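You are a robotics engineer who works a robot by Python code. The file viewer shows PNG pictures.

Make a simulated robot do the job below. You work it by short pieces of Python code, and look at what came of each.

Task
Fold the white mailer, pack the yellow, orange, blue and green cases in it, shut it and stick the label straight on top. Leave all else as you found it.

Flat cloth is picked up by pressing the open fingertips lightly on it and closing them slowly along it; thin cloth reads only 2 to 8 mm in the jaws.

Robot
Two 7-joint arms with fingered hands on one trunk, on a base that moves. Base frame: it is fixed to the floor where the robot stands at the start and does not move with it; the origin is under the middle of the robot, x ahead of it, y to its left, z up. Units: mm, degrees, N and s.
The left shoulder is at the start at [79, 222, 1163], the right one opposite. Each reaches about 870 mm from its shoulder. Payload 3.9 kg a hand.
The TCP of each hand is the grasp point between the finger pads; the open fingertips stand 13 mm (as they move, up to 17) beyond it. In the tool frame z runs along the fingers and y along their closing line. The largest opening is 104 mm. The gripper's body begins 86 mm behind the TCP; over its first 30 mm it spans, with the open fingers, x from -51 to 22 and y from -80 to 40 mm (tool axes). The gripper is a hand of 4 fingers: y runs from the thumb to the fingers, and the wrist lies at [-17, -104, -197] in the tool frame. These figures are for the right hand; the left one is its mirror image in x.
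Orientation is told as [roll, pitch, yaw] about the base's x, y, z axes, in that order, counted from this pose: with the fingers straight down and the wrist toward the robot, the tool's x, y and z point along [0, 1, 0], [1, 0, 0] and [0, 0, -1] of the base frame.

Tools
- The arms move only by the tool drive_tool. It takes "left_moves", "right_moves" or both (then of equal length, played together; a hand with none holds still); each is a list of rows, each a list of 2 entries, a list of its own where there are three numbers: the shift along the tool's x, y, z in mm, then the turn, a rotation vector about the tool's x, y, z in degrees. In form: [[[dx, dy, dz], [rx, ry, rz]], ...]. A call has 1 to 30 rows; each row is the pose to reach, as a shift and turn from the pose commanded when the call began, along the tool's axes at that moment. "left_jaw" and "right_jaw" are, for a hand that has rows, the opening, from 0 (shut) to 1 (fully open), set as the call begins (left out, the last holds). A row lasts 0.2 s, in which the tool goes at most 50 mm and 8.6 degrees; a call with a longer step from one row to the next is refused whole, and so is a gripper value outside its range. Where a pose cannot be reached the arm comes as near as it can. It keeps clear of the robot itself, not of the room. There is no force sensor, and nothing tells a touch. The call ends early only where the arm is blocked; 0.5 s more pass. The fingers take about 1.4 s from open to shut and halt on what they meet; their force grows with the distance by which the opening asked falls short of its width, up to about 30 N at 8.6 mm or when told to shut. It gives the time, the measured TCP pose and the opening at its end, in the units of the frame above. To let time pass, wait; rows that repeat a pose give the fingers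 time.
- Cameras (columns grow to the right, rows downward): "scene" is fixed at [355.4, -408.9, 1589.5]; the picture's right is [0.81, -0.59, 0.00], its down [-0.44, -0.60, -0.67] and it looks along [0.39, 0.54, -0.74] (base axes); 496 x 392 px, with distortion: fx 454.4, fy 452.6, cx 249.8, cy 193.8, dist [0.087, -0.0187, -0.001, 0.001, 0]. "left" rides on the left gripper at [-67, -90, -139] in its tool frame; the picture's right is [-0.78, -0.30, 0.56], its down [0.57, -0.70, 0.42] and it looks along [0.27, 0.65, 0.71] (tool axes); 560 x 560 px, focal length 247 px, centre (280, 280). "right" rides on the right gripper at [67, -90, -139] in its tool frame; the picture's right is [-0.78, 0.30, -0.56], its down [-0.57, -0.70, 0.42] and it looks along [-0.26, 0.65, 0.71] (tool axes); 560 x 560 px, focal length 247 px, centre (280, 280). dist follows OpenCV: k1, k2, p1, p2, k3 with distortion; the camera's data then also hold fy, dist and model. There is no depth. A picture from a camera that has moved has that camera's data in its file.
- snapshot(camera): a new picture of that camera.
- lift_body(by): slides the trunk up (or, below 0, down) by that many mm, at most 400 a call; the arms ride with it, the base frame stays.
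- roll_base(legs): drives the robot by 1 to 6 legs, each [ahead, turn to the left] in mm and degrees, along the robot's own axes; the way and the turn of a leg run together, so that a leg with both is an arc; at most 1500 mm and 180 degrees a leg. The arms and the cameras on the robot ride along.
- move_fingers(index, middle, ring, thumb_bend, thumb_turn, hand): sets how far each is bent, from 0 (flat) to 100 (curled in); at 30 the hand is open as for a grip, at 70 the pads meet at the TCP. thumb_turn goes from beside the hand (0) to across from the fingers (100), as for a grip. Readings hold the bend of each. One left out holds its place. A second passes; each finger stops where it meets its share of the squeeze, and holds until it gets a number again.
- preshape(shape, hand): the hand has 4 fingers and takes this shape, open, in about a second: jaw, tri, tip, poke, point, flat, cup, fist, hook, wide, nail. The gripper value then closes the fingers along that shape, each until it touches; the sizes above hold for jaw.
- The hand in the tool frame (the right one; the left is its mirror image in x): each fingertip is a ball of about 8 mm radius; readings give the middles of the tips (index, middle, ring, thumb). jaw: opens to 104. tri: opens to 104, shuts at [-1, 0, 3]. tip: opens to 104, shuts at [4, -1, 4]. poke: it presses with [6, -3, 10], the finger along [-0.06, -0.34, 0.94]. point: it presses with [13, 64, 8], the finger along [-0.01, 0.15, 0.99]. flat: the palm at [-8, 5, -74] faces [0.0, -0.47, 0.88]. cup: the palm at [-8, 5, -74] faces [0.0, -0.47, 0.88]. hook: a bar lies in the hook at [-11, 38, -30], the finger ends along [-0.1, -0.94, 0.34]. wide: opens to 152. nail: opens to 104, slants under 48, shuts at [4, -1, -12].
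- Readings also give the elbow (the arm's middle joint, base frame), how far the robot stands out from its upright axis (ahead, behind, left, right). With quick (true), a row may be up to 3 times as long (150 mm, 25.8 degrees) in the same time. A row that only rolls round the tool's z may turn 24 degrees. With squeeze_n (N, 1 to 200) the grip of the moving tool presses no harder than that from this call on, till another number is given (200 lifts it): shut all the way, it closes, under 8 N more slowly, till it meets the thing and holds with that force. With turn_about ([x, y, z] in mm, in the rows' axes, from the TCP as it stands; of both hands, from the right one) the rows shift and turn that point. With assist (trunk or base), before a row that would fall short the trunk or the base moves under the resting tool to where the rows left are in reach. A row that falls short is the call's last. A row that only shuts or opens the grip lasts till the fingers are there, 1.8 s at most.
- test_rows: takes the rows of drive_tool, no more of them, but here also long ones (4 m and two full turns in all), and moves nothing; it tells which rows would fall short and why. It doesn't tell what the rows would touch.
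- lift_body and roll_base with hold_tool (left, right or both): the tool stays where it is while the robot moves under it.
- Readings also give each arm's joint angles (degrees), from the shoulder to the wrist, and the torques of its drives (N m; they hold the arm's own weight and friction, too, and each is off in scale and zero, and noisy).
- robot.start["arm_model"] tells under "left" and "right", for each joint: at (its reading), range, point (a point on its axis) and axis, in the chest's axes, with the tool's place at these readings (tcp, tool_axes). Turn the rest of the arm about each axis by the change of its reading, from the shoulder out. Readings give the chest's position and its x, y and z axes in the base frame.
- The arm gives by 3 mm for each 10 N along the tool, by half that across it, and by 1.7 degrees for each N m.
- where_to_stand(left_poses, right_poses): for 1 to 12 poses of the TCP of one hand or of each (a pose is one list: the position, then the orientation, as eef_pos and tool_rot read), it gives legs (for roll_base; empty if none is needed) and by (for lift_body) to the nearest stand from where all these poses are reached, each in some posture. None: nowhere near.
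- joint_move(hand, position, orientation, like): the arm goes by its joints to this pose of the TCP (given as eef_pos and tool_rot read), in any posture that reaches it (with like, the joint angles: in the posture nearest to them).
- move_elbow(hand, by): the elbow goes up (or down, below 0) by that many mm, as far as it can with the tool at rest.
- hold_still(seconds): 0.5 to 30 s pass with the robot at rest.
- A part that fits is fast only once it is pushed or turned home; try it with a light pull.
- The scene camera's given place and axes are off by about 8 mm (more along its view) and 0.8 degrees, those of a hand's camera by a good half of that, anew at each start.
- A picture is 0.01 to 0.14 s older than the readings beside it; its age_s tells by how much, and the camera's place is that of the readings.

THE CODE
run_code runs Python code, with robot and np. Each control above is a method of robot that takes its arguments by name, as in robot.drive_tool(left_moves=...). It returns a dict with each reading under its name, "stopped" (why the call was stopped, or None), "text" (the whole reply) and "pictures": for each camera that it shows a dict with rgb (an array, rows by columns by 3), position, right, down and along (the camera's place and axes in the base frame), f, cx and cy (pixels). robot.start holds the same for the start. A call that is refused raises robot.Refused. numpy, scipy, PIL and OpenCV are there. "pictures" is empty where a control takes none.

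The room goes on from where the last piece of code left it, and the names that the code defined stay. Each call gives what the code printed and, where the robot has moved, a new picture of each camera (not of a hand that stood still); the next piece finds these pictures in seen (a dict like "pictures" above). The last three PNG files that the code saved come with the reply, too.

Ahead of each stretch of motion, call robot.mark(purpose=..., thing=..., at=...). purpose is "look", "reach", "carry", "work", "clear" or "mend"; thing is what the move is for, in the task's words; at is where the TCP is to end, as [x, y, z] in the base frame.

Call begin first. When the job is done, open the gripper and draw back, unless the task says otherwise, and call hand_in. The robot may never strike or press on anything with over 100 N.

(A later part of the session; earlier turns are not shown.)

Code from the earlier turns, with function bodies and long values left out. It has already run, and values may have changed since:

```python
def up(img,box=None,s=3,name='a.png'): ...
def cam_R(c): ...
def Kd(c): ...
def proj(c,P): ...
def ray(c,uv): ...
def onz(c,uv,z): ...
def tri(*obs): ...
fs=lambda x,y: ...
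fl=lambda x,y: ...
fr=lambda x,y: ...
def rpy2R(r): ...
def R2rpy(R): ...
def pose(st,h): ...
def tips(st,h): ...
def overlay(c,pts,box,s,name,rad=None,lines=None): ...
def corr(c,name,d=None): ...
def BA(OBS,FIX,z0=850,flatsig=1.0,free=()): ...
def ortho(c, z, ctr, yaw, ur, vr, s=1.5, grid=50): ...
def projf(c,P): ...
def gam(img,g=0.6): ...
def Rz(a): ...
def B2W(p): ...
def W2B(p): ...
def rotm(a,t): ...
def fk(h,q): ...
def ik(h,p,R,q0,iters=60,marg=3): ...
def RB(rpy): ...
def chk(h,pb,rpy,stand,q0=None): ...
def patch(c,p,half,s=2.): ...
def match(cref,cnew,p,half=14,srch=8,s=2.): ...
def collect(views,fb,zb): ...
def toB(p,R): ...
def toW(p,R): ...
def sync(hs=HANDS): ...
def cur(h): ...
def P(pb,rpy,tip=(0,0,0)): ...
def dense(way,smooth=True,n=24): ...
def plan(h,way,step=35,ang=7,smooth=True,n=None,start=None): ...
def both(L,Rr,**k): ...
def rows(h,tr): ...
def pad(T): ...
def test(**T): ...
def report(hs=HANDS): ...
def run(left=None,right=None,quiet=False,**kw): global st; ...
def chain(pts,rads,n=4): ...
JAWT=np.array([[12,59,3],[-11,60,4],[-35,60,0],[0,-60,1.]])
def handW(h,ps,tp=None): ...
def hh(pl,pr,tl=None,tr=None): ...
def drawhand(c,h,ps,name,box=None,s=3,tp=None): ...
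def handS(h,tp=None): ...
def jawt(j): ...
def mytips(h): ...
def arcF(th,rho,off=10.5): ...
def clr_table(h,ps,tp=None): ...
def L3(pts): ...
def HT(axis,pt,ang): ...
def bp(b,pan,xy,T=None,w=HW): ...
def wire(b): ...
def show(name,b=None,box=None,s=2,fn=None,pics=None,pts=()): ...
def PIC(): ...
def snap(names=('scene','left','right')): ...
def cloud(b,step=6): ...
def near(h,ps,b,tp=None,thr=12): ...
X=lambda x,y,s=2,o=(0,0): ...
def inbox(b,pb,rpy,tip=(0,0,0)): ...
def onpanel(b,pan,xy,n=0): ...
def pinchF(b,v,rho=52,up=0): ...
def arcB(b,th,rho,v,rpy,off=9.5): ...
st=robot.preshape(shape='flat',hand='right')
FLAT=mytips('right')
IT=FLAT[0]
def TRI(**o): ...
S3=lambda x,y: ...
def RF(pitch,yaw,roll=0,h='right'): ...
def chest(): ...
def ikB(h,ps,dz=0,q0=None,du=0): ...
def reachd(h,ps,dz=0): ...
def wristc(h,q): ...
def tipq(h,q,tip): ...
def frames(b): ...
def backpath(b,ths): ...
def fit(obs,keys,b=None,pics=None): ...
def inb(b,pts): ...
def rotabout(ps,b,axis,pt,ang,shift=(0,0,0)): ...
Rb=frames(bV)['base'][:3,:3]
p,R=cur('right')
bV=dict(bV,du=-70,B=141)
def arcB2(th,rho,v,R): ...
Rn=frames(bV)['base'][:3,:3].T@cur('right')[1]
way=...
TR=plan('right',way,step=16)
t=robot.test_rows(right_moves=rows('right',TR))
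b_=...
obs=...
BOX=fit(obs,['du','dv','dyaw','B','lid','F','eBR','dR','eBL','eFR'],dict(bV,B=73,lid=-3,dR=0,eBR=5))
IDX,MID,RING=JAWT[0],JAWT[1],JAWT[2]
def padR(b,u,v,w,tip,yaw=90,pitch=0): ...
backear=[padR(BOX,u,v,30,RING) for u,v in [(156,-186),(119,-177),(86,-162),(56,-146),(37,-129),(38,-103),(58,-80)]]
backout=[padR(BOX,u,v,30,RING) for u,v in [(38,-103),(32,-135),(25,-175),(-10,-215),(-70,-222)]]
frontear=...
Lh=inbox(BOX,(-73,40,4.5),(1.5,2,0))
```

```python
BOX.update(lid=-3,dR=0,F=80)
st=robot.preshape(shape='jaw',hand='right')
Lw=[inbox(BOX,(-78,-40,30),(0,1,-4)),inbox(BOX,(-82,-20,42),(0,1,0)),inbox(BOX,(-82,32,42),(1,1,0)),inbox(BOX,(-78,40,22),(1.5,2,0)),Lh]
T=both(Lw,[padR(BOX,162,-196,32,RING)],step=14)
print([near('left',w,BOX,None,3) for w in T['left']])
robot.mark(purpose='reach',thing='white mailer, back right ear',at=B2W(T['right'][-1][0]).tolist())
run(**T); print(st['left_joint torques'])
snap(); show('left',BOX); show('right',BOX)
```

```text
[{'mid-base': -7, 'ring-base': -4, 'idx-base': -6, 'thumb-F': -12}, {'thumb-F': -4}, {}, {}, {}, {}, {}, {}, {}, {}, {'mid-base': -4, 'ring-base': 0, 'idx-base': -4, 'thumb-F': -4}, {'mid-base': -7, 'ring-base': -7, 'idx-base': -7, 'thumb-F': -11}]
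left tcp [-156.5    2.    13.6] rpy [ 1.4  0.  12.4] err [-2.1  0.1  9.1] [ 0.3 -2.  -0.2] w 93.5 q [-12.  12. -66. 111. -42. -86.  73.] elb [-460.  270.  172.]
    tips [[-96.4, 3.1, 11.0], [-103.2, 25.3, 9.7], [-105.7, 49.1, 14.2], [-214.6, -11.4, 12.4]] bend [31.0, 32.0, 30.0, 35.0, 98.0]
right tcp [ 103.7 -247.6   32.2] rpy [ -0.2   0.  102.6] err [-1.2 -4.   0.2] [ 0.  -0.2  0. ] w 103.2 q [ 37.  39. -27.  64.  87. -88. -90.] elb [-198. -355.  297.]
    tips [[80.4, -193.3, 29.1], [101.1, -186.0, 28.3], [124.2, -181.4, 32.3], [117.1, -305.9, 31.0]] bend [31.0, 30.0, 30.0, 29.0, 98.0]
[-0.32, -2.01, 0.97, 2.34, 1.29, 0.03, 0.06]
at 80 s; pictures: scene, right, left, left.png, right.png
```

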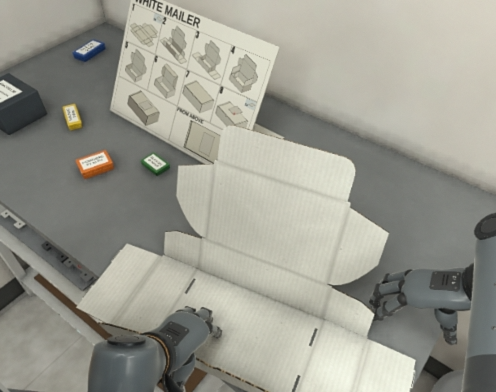

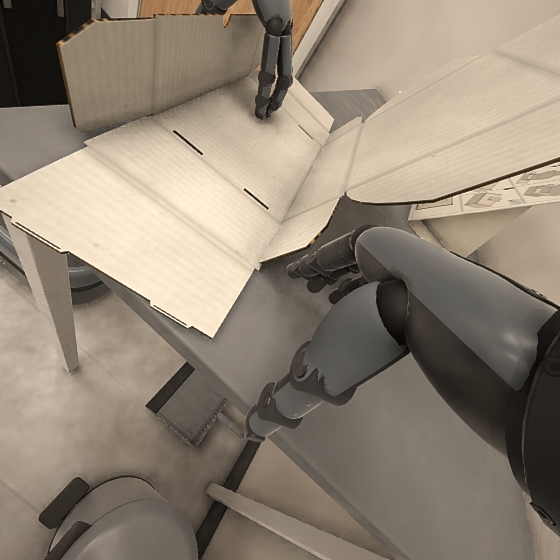

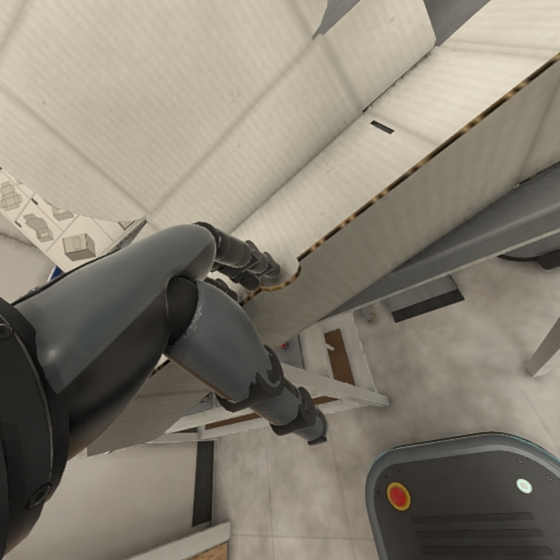

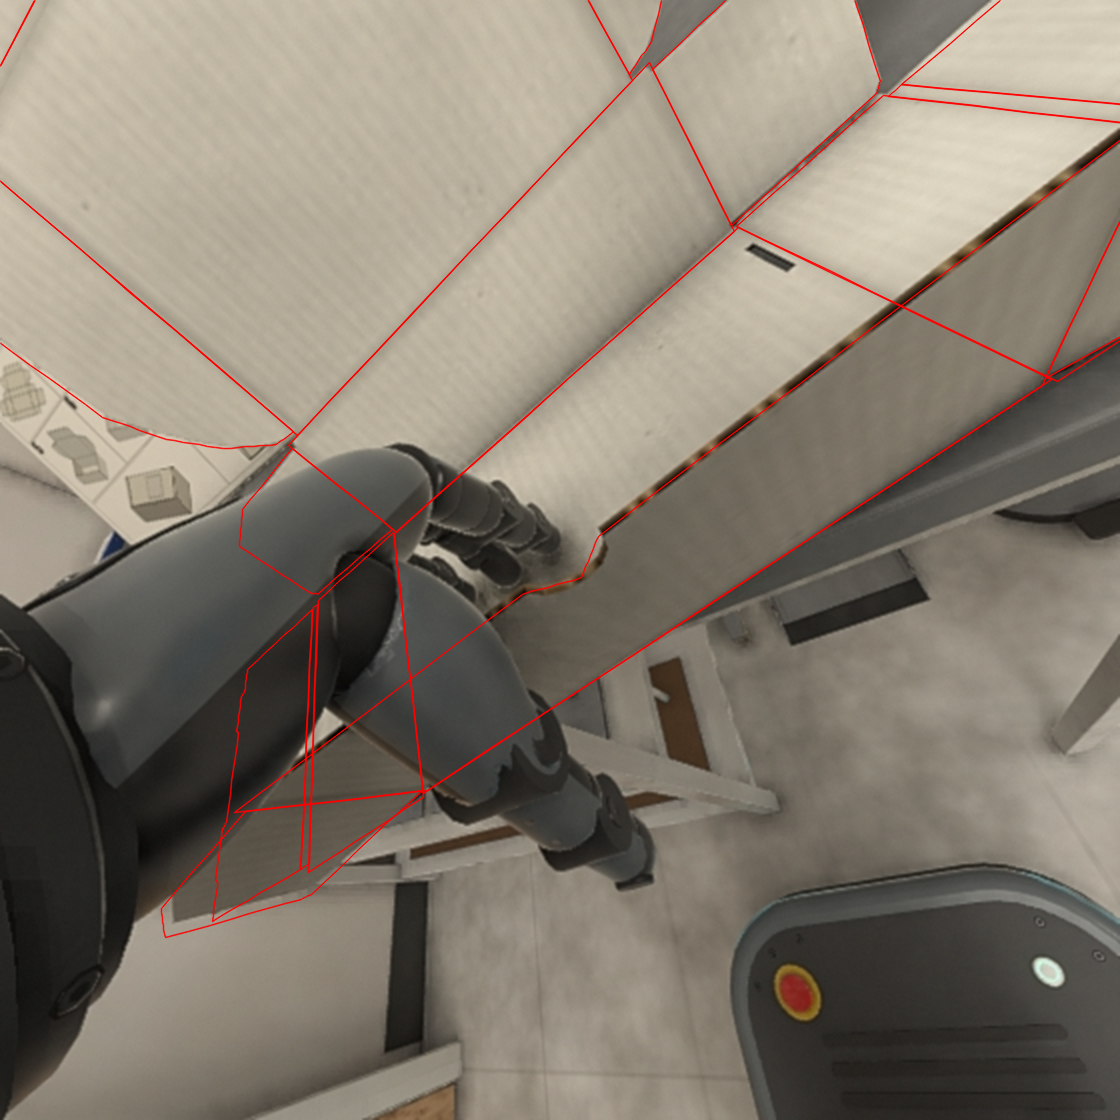

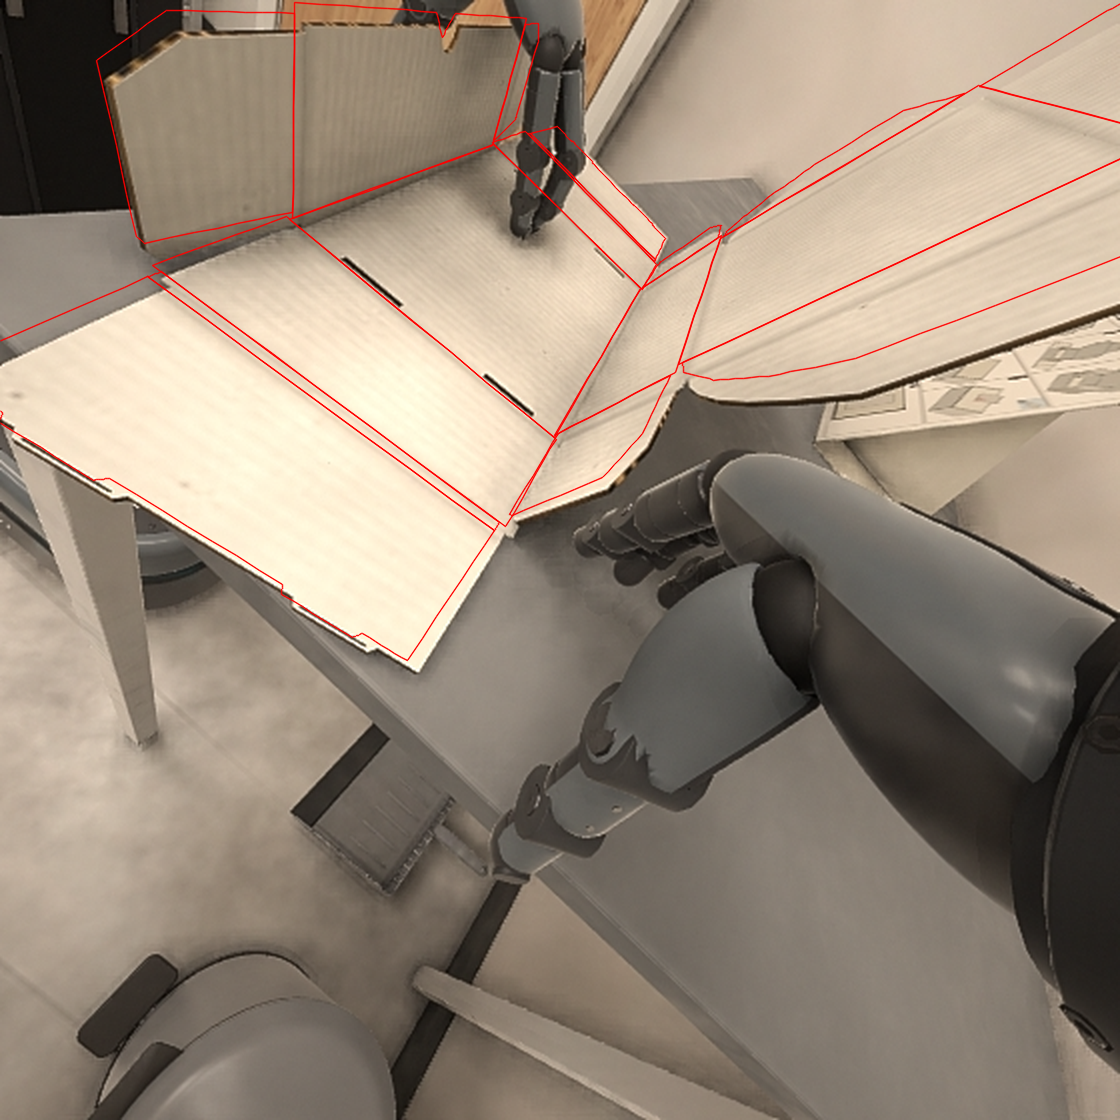

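```python
sync(['right']); BOX.update(du=-72,dyaw=13)
backear=[padR(BOX,u,v,30,RING) for u,v in [(152,-184),(119,-177),(86,-162),(56,-146),(37,-129),(38,-103),(58,-80)]]
robot.mark(purpose='work',thing='white mailer, fold the back right ear in',at=B2W(backear[-1][0]).tolist())
run(right=plan('right',backear,step=12))
snap(); b_=dict(BOX,eBR=150,B=62); show('left',b_); show('right',b_); show('scene',b_,s=3)
```

```text
right tcp [ -16.2 -152.    30. ] rpy [  0.3   0.2 103.1] err [1.9 0.5 0. ] [-0.3  0.2  0.1] w 101.9 q [ 16.  45. -30. 104.  81. -79. -68.] elb [-292. -398.  261.]
    tips [[-41.2, -97.8, 27.1], [-19.4, -90.4, 25.8], [3.7, -85.6, 29.6], [-2.4, -210.2, 29.0]] bend [31.0, 30.0, 30.0, 29.0, 98.0]
at 85 s; pictures: scene, right, left, left.png, right.png, scene.png
```

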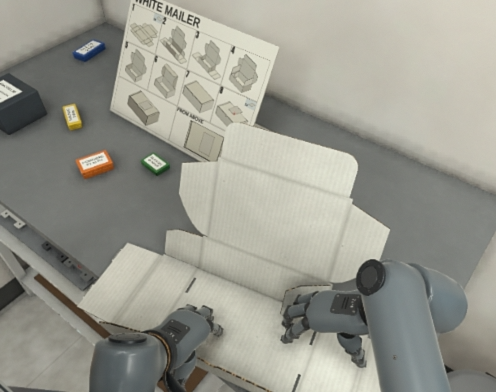

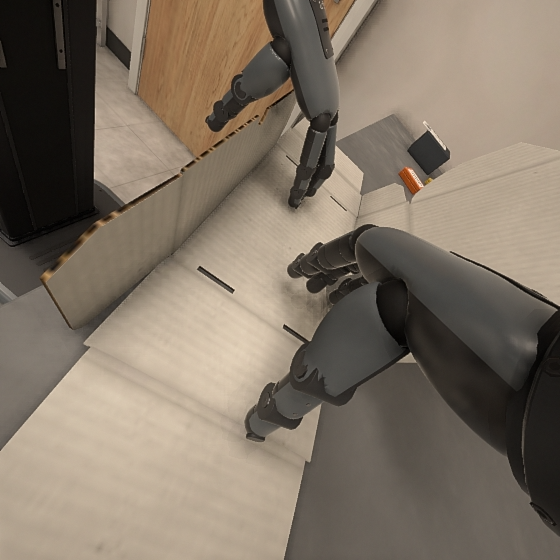

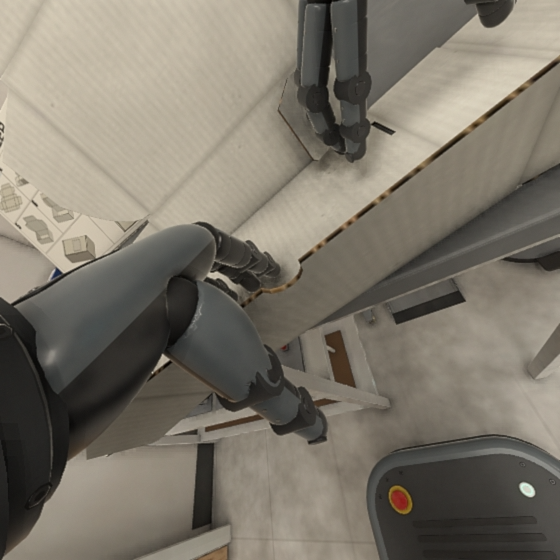

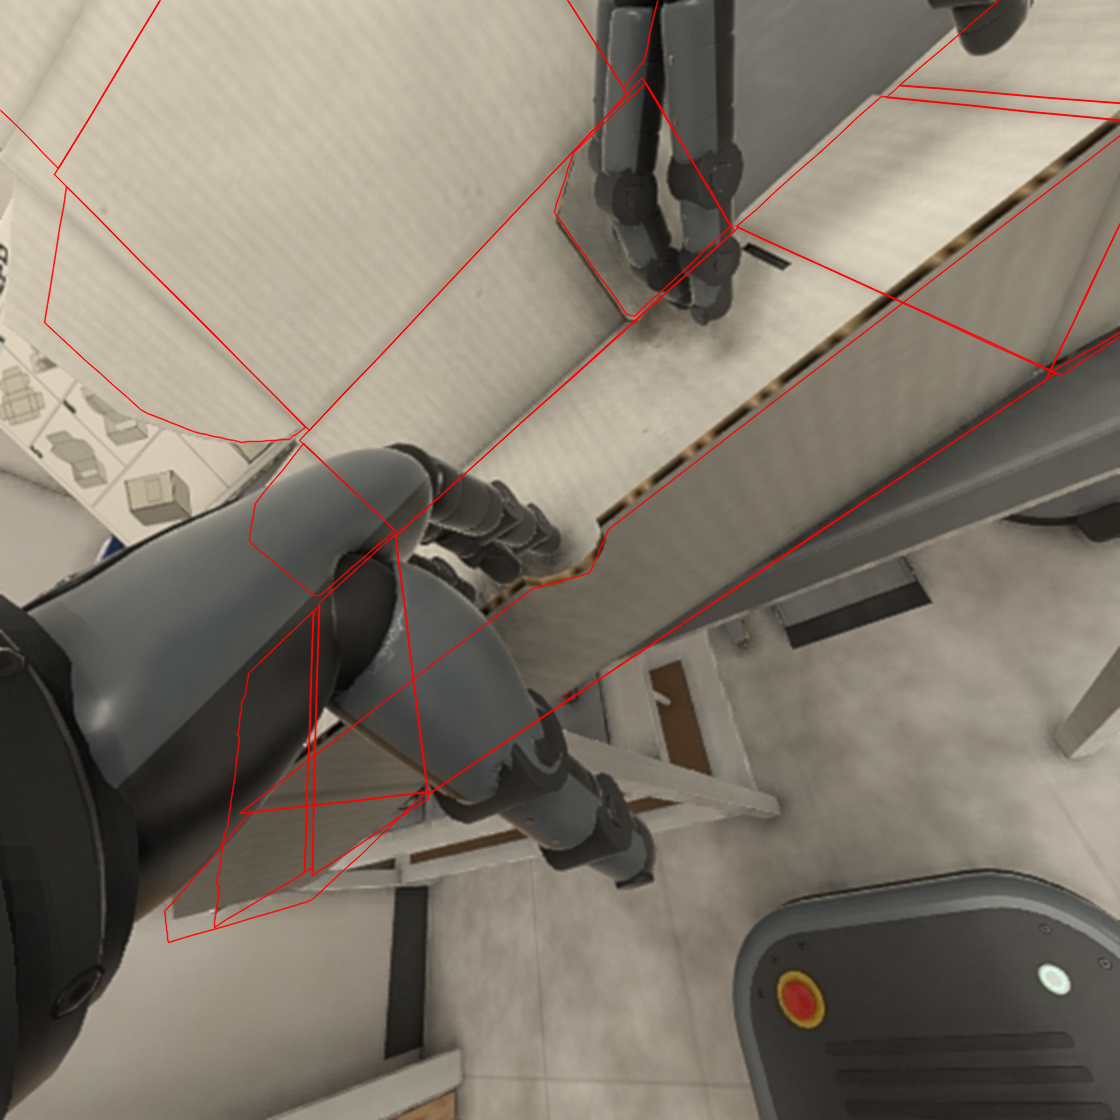

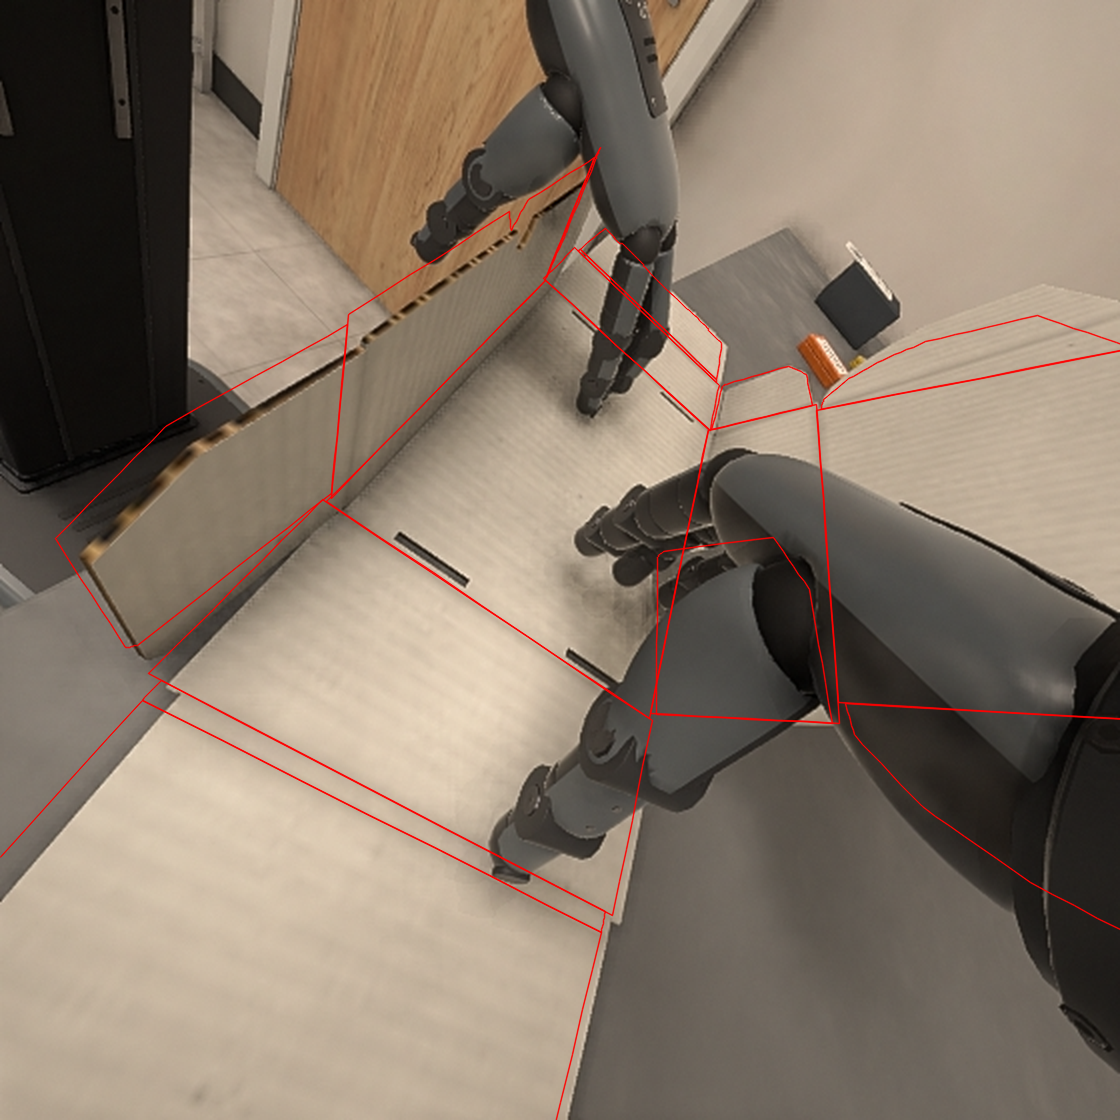

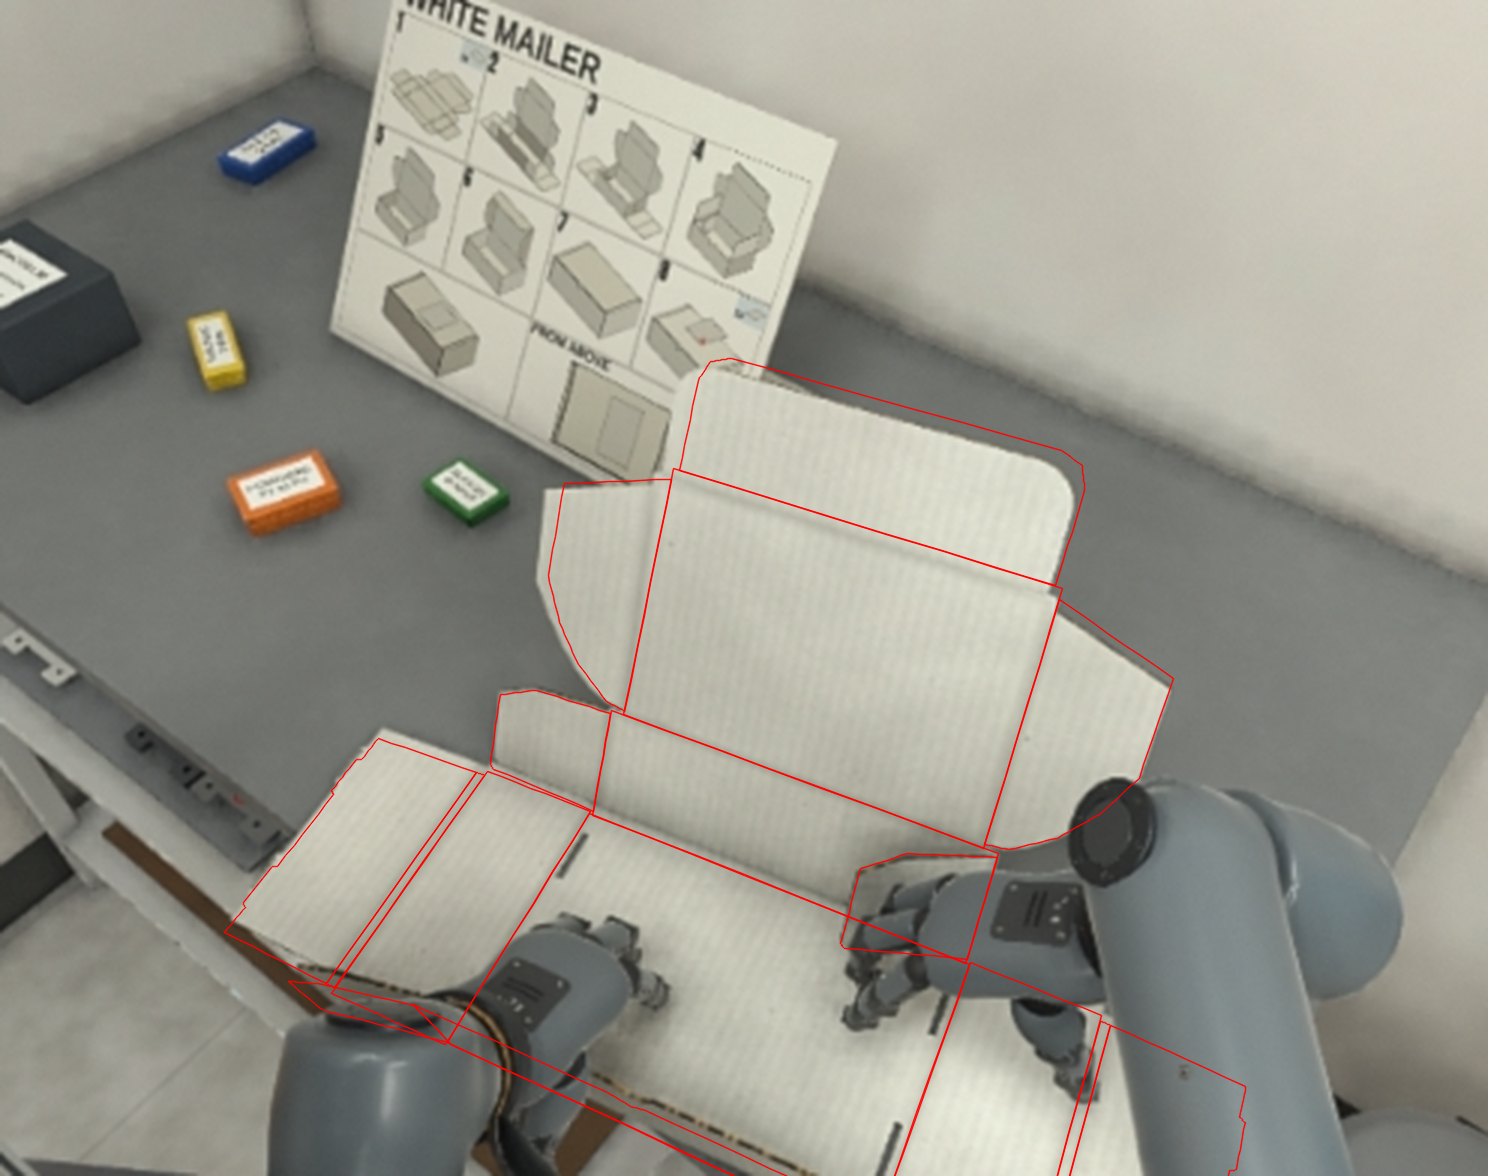

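```python
BOX.update(du=-70,dyaw=12.6)
backout=[padR(BOX,u,v,30,RING) for u,v in [(38,-103),(30,-135),(20,-178),(-15,-216),(-70,-222)]]+[padR(BOX,-151,-208,30,IDX)]
robot.mark(purpose='reach',thing='white mailer, front right ear',at=B2W(backout[-1][0]).tolist())
run(right=plan('right',backout,step=22))
snap(); b_=dict(BOX,eBR=83,B=72); show('left',b_); show('right',b_); show('scene',b_,s=3)
```

```text
right tcp [-146.6 -312.3   33.1] rpy [  0.1   0.2 102.5] err [ 0.8 -0.1  0.1] [-0.2  0.1 -0.1] w 101.9 q [-19.  66.  -5. 118.  96. -76. -87.] elb [-436. -470.  338.]
    tips [[-171.0, -257.9, 30.1], [-148.4, -251.9, 29.2], [-126.0, -246.1, 32.8], [-133.4, -370.6, 32.1]] bend [31.0, 30.0, 30.0, 29.0, 98.0]
at 88 s; pictures: scene, right, left.png, right.png, scene.png
```

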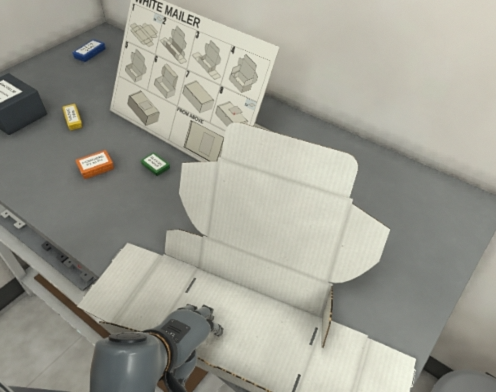

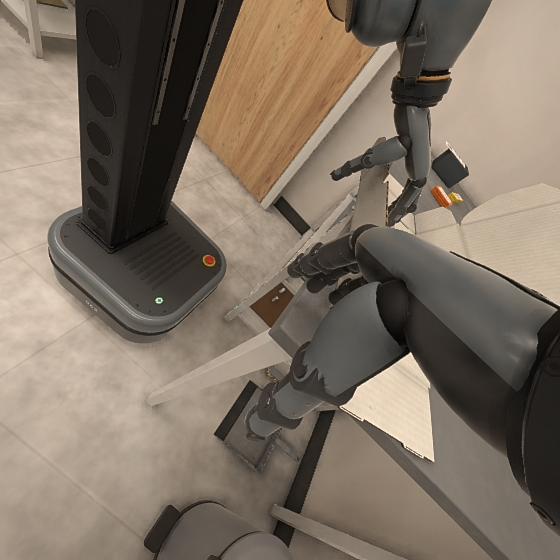

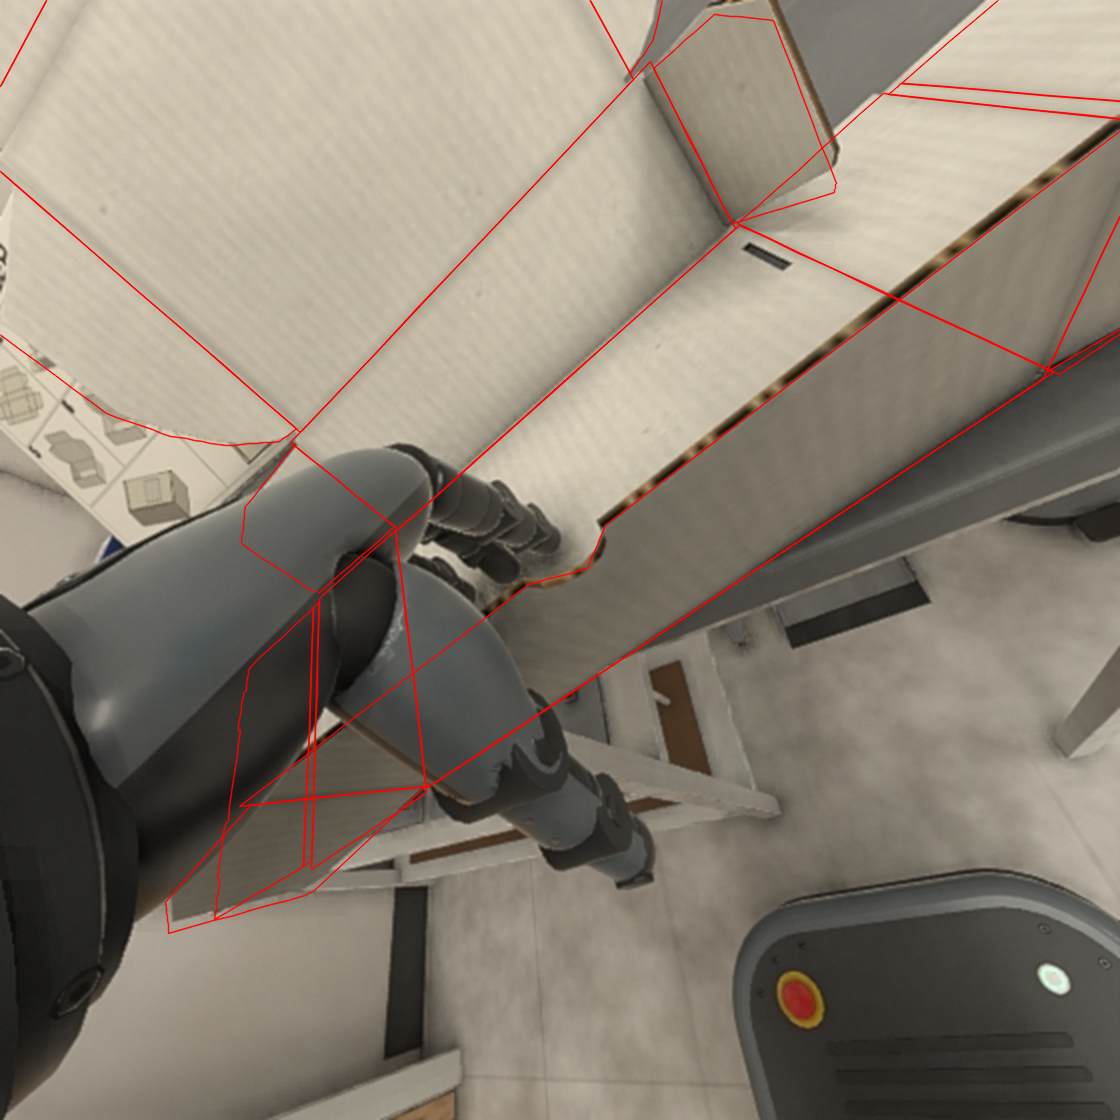

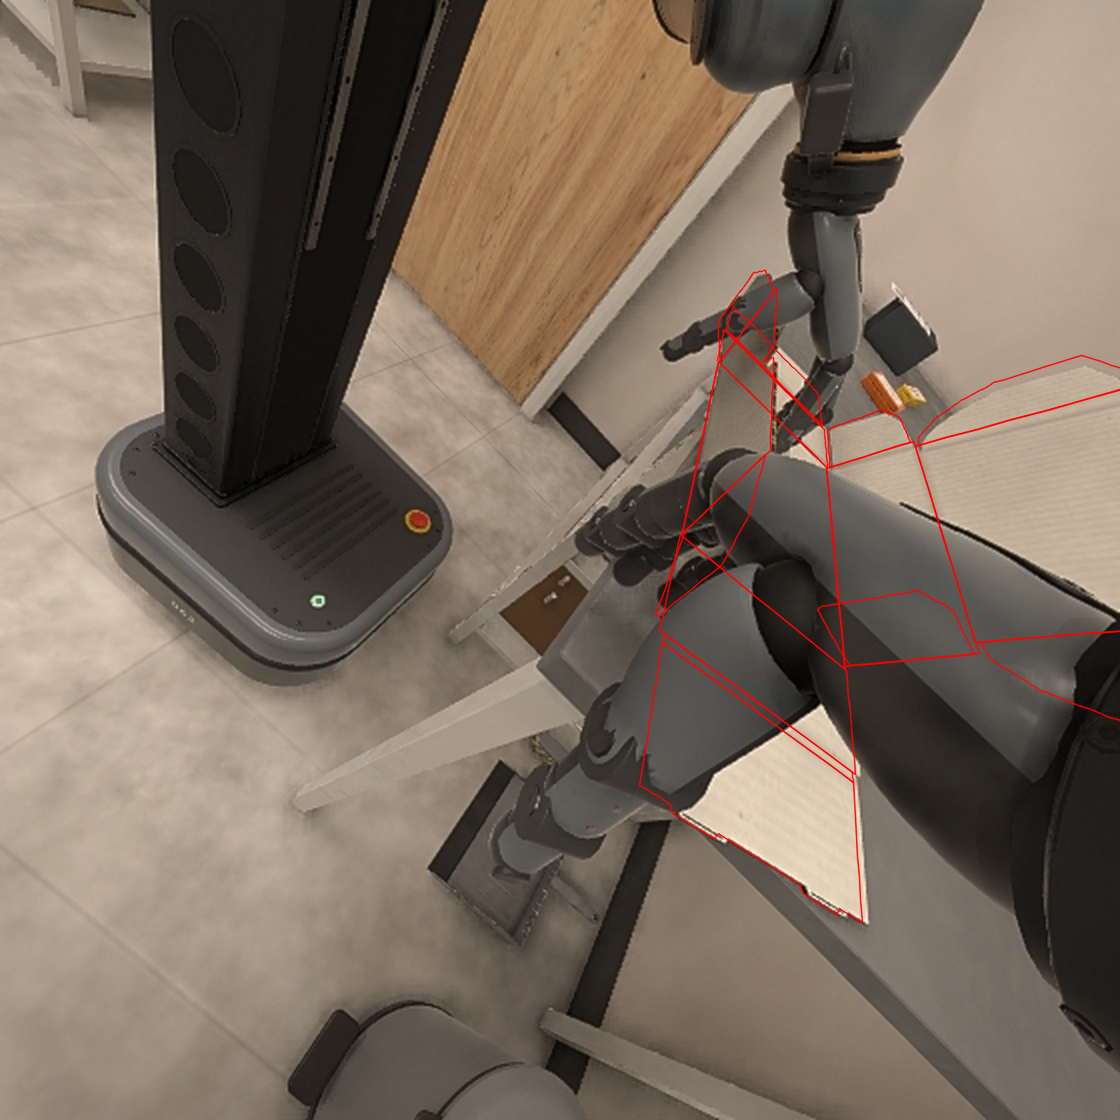

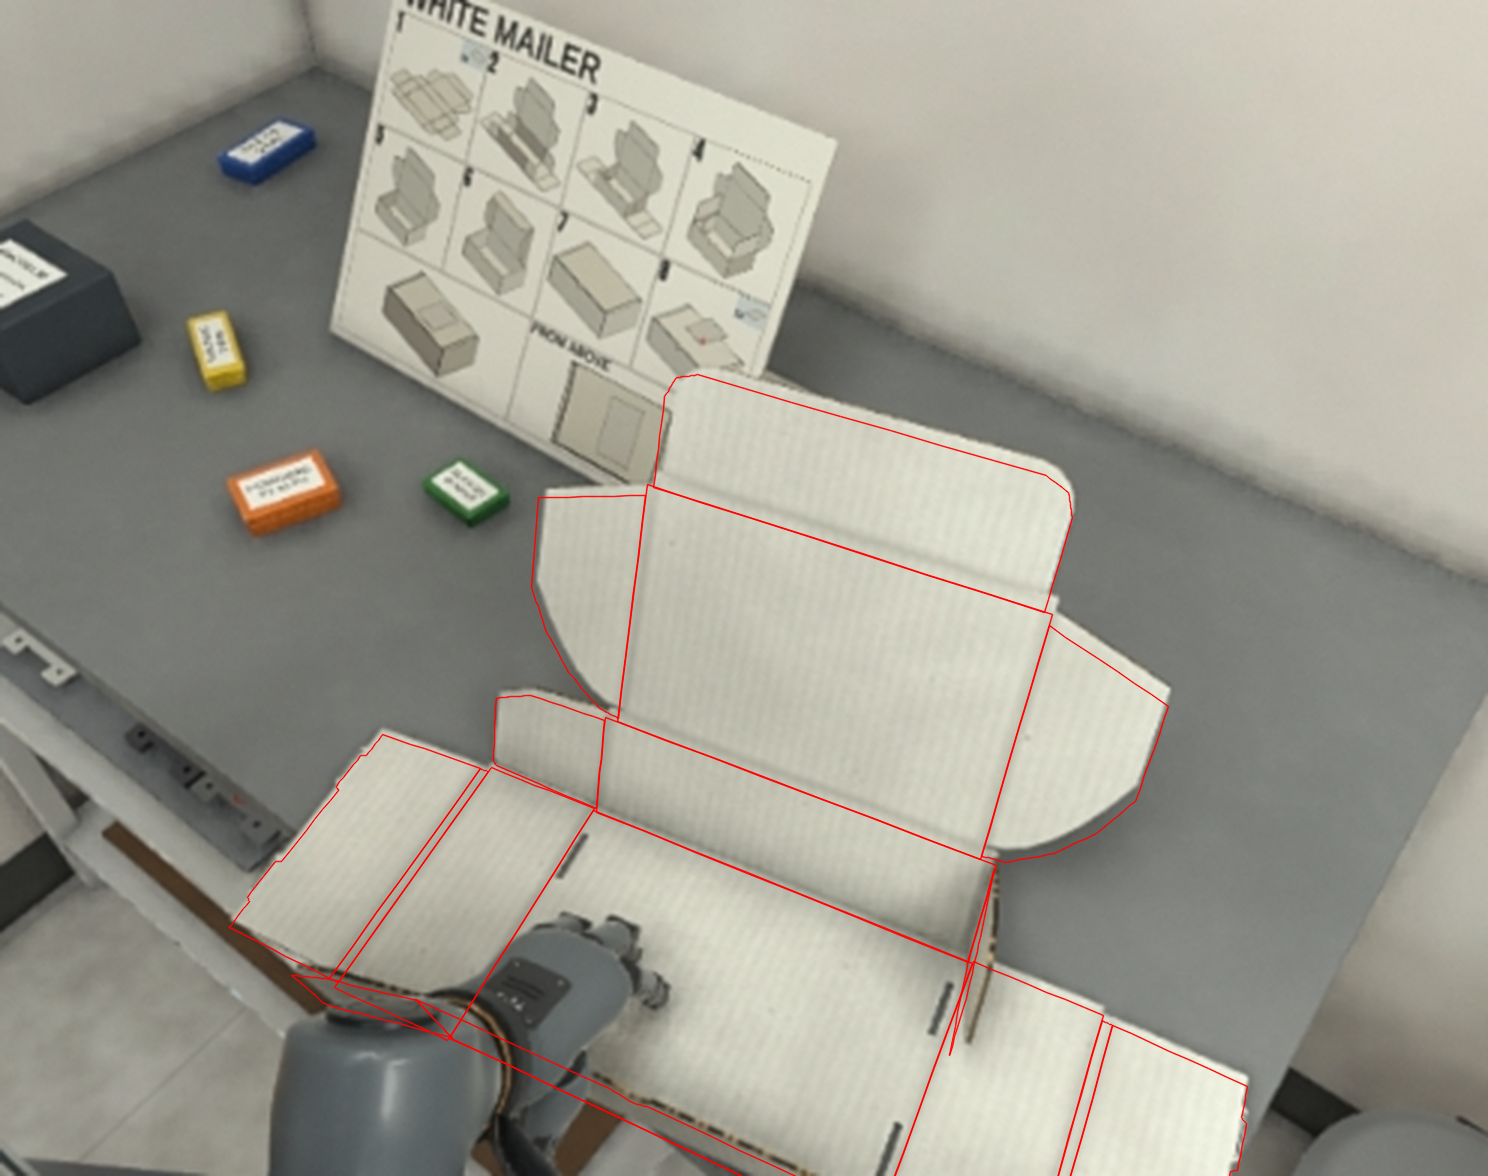

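```python
obs=[('left','base',(59.7,-119),X(747,247)),('left','base',(26.5,-119),X(789,265)),('scene','iL',(76,280),S3(381,729)),('scene','iR',(76,-280),S3(1248,1074)),('right','iR',(76,-280),X(867,923)),('scene','base',(59.7,-119),S3(950,983)),('scene','base',(26.5,-119),S3(933,1033)),('scene','base',(59.7,119),S3(585,835)),
('scene','lid',(315,-114),S3(1058,598)),('left','lid',(157,-114),X(627,80)),('scene','eBL',(138.5,199.5),S3(500,692)),('left','eBR',(88,-199.5),X(836,153)),('scene','eBR',(88,-199.5),S3(969,1042)),('left','F',(-157,-11),X(600,523))]
BOX=fit(obs,['du','dv','dyaw','B','lid','F','eBR'],dict(BOX,eBR=75,B=68))
frontear=[padR(BOX,u,v,30,IDX) for u,v in [(-152,-186),(-116,-176),(-83,-162),(-56,-146),(-42,-129),(-38,-103),(-56,-79)]]
robot.mark(purpose='work',thing='white mailer, fold the front right ear in',at=B2W(frontear[-1][0]).tolist())
run(right=plan('right',frontear,step=12))
snap(); b_=dict(BOX,eFR=152); show('left',b_); show('right',b_); show('scene',b_,s=3)
```

```text
{'du': -66.2, 'dv': -19.7, 'dyaw': 12.7, 'B': 68.5, 'lid': -2.4, 'F': 78.2, 'eBR': 77.5} res [1.4 0.8 1.1 1.3 0.4 0.4 0.9 0.4 0.2 1.6 0.6 0.3 1.2 0.6]
right tcp [ -77.  -162.4   31.4] rpy [  0.1   0.2 102.4] err [ 1.7  1.7 -1.6] [-0.2  0.1 -0.4] w 103.2 q [  6.  52. -27. 117.  81. -76. -66.] elb [-346. -426.  271.]
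    tips [[-101.4, -107.9, 28.4], [-79.4, -101.3, 27.8], [-56.3, -96.2, 31.1], [-63.9, -220.7, 30.4]] bend [30.0, 30.0, 30.0, 29.0, 98.0]
at 92 s; pictures: scene, right, left.png, right.png, scene.png
```

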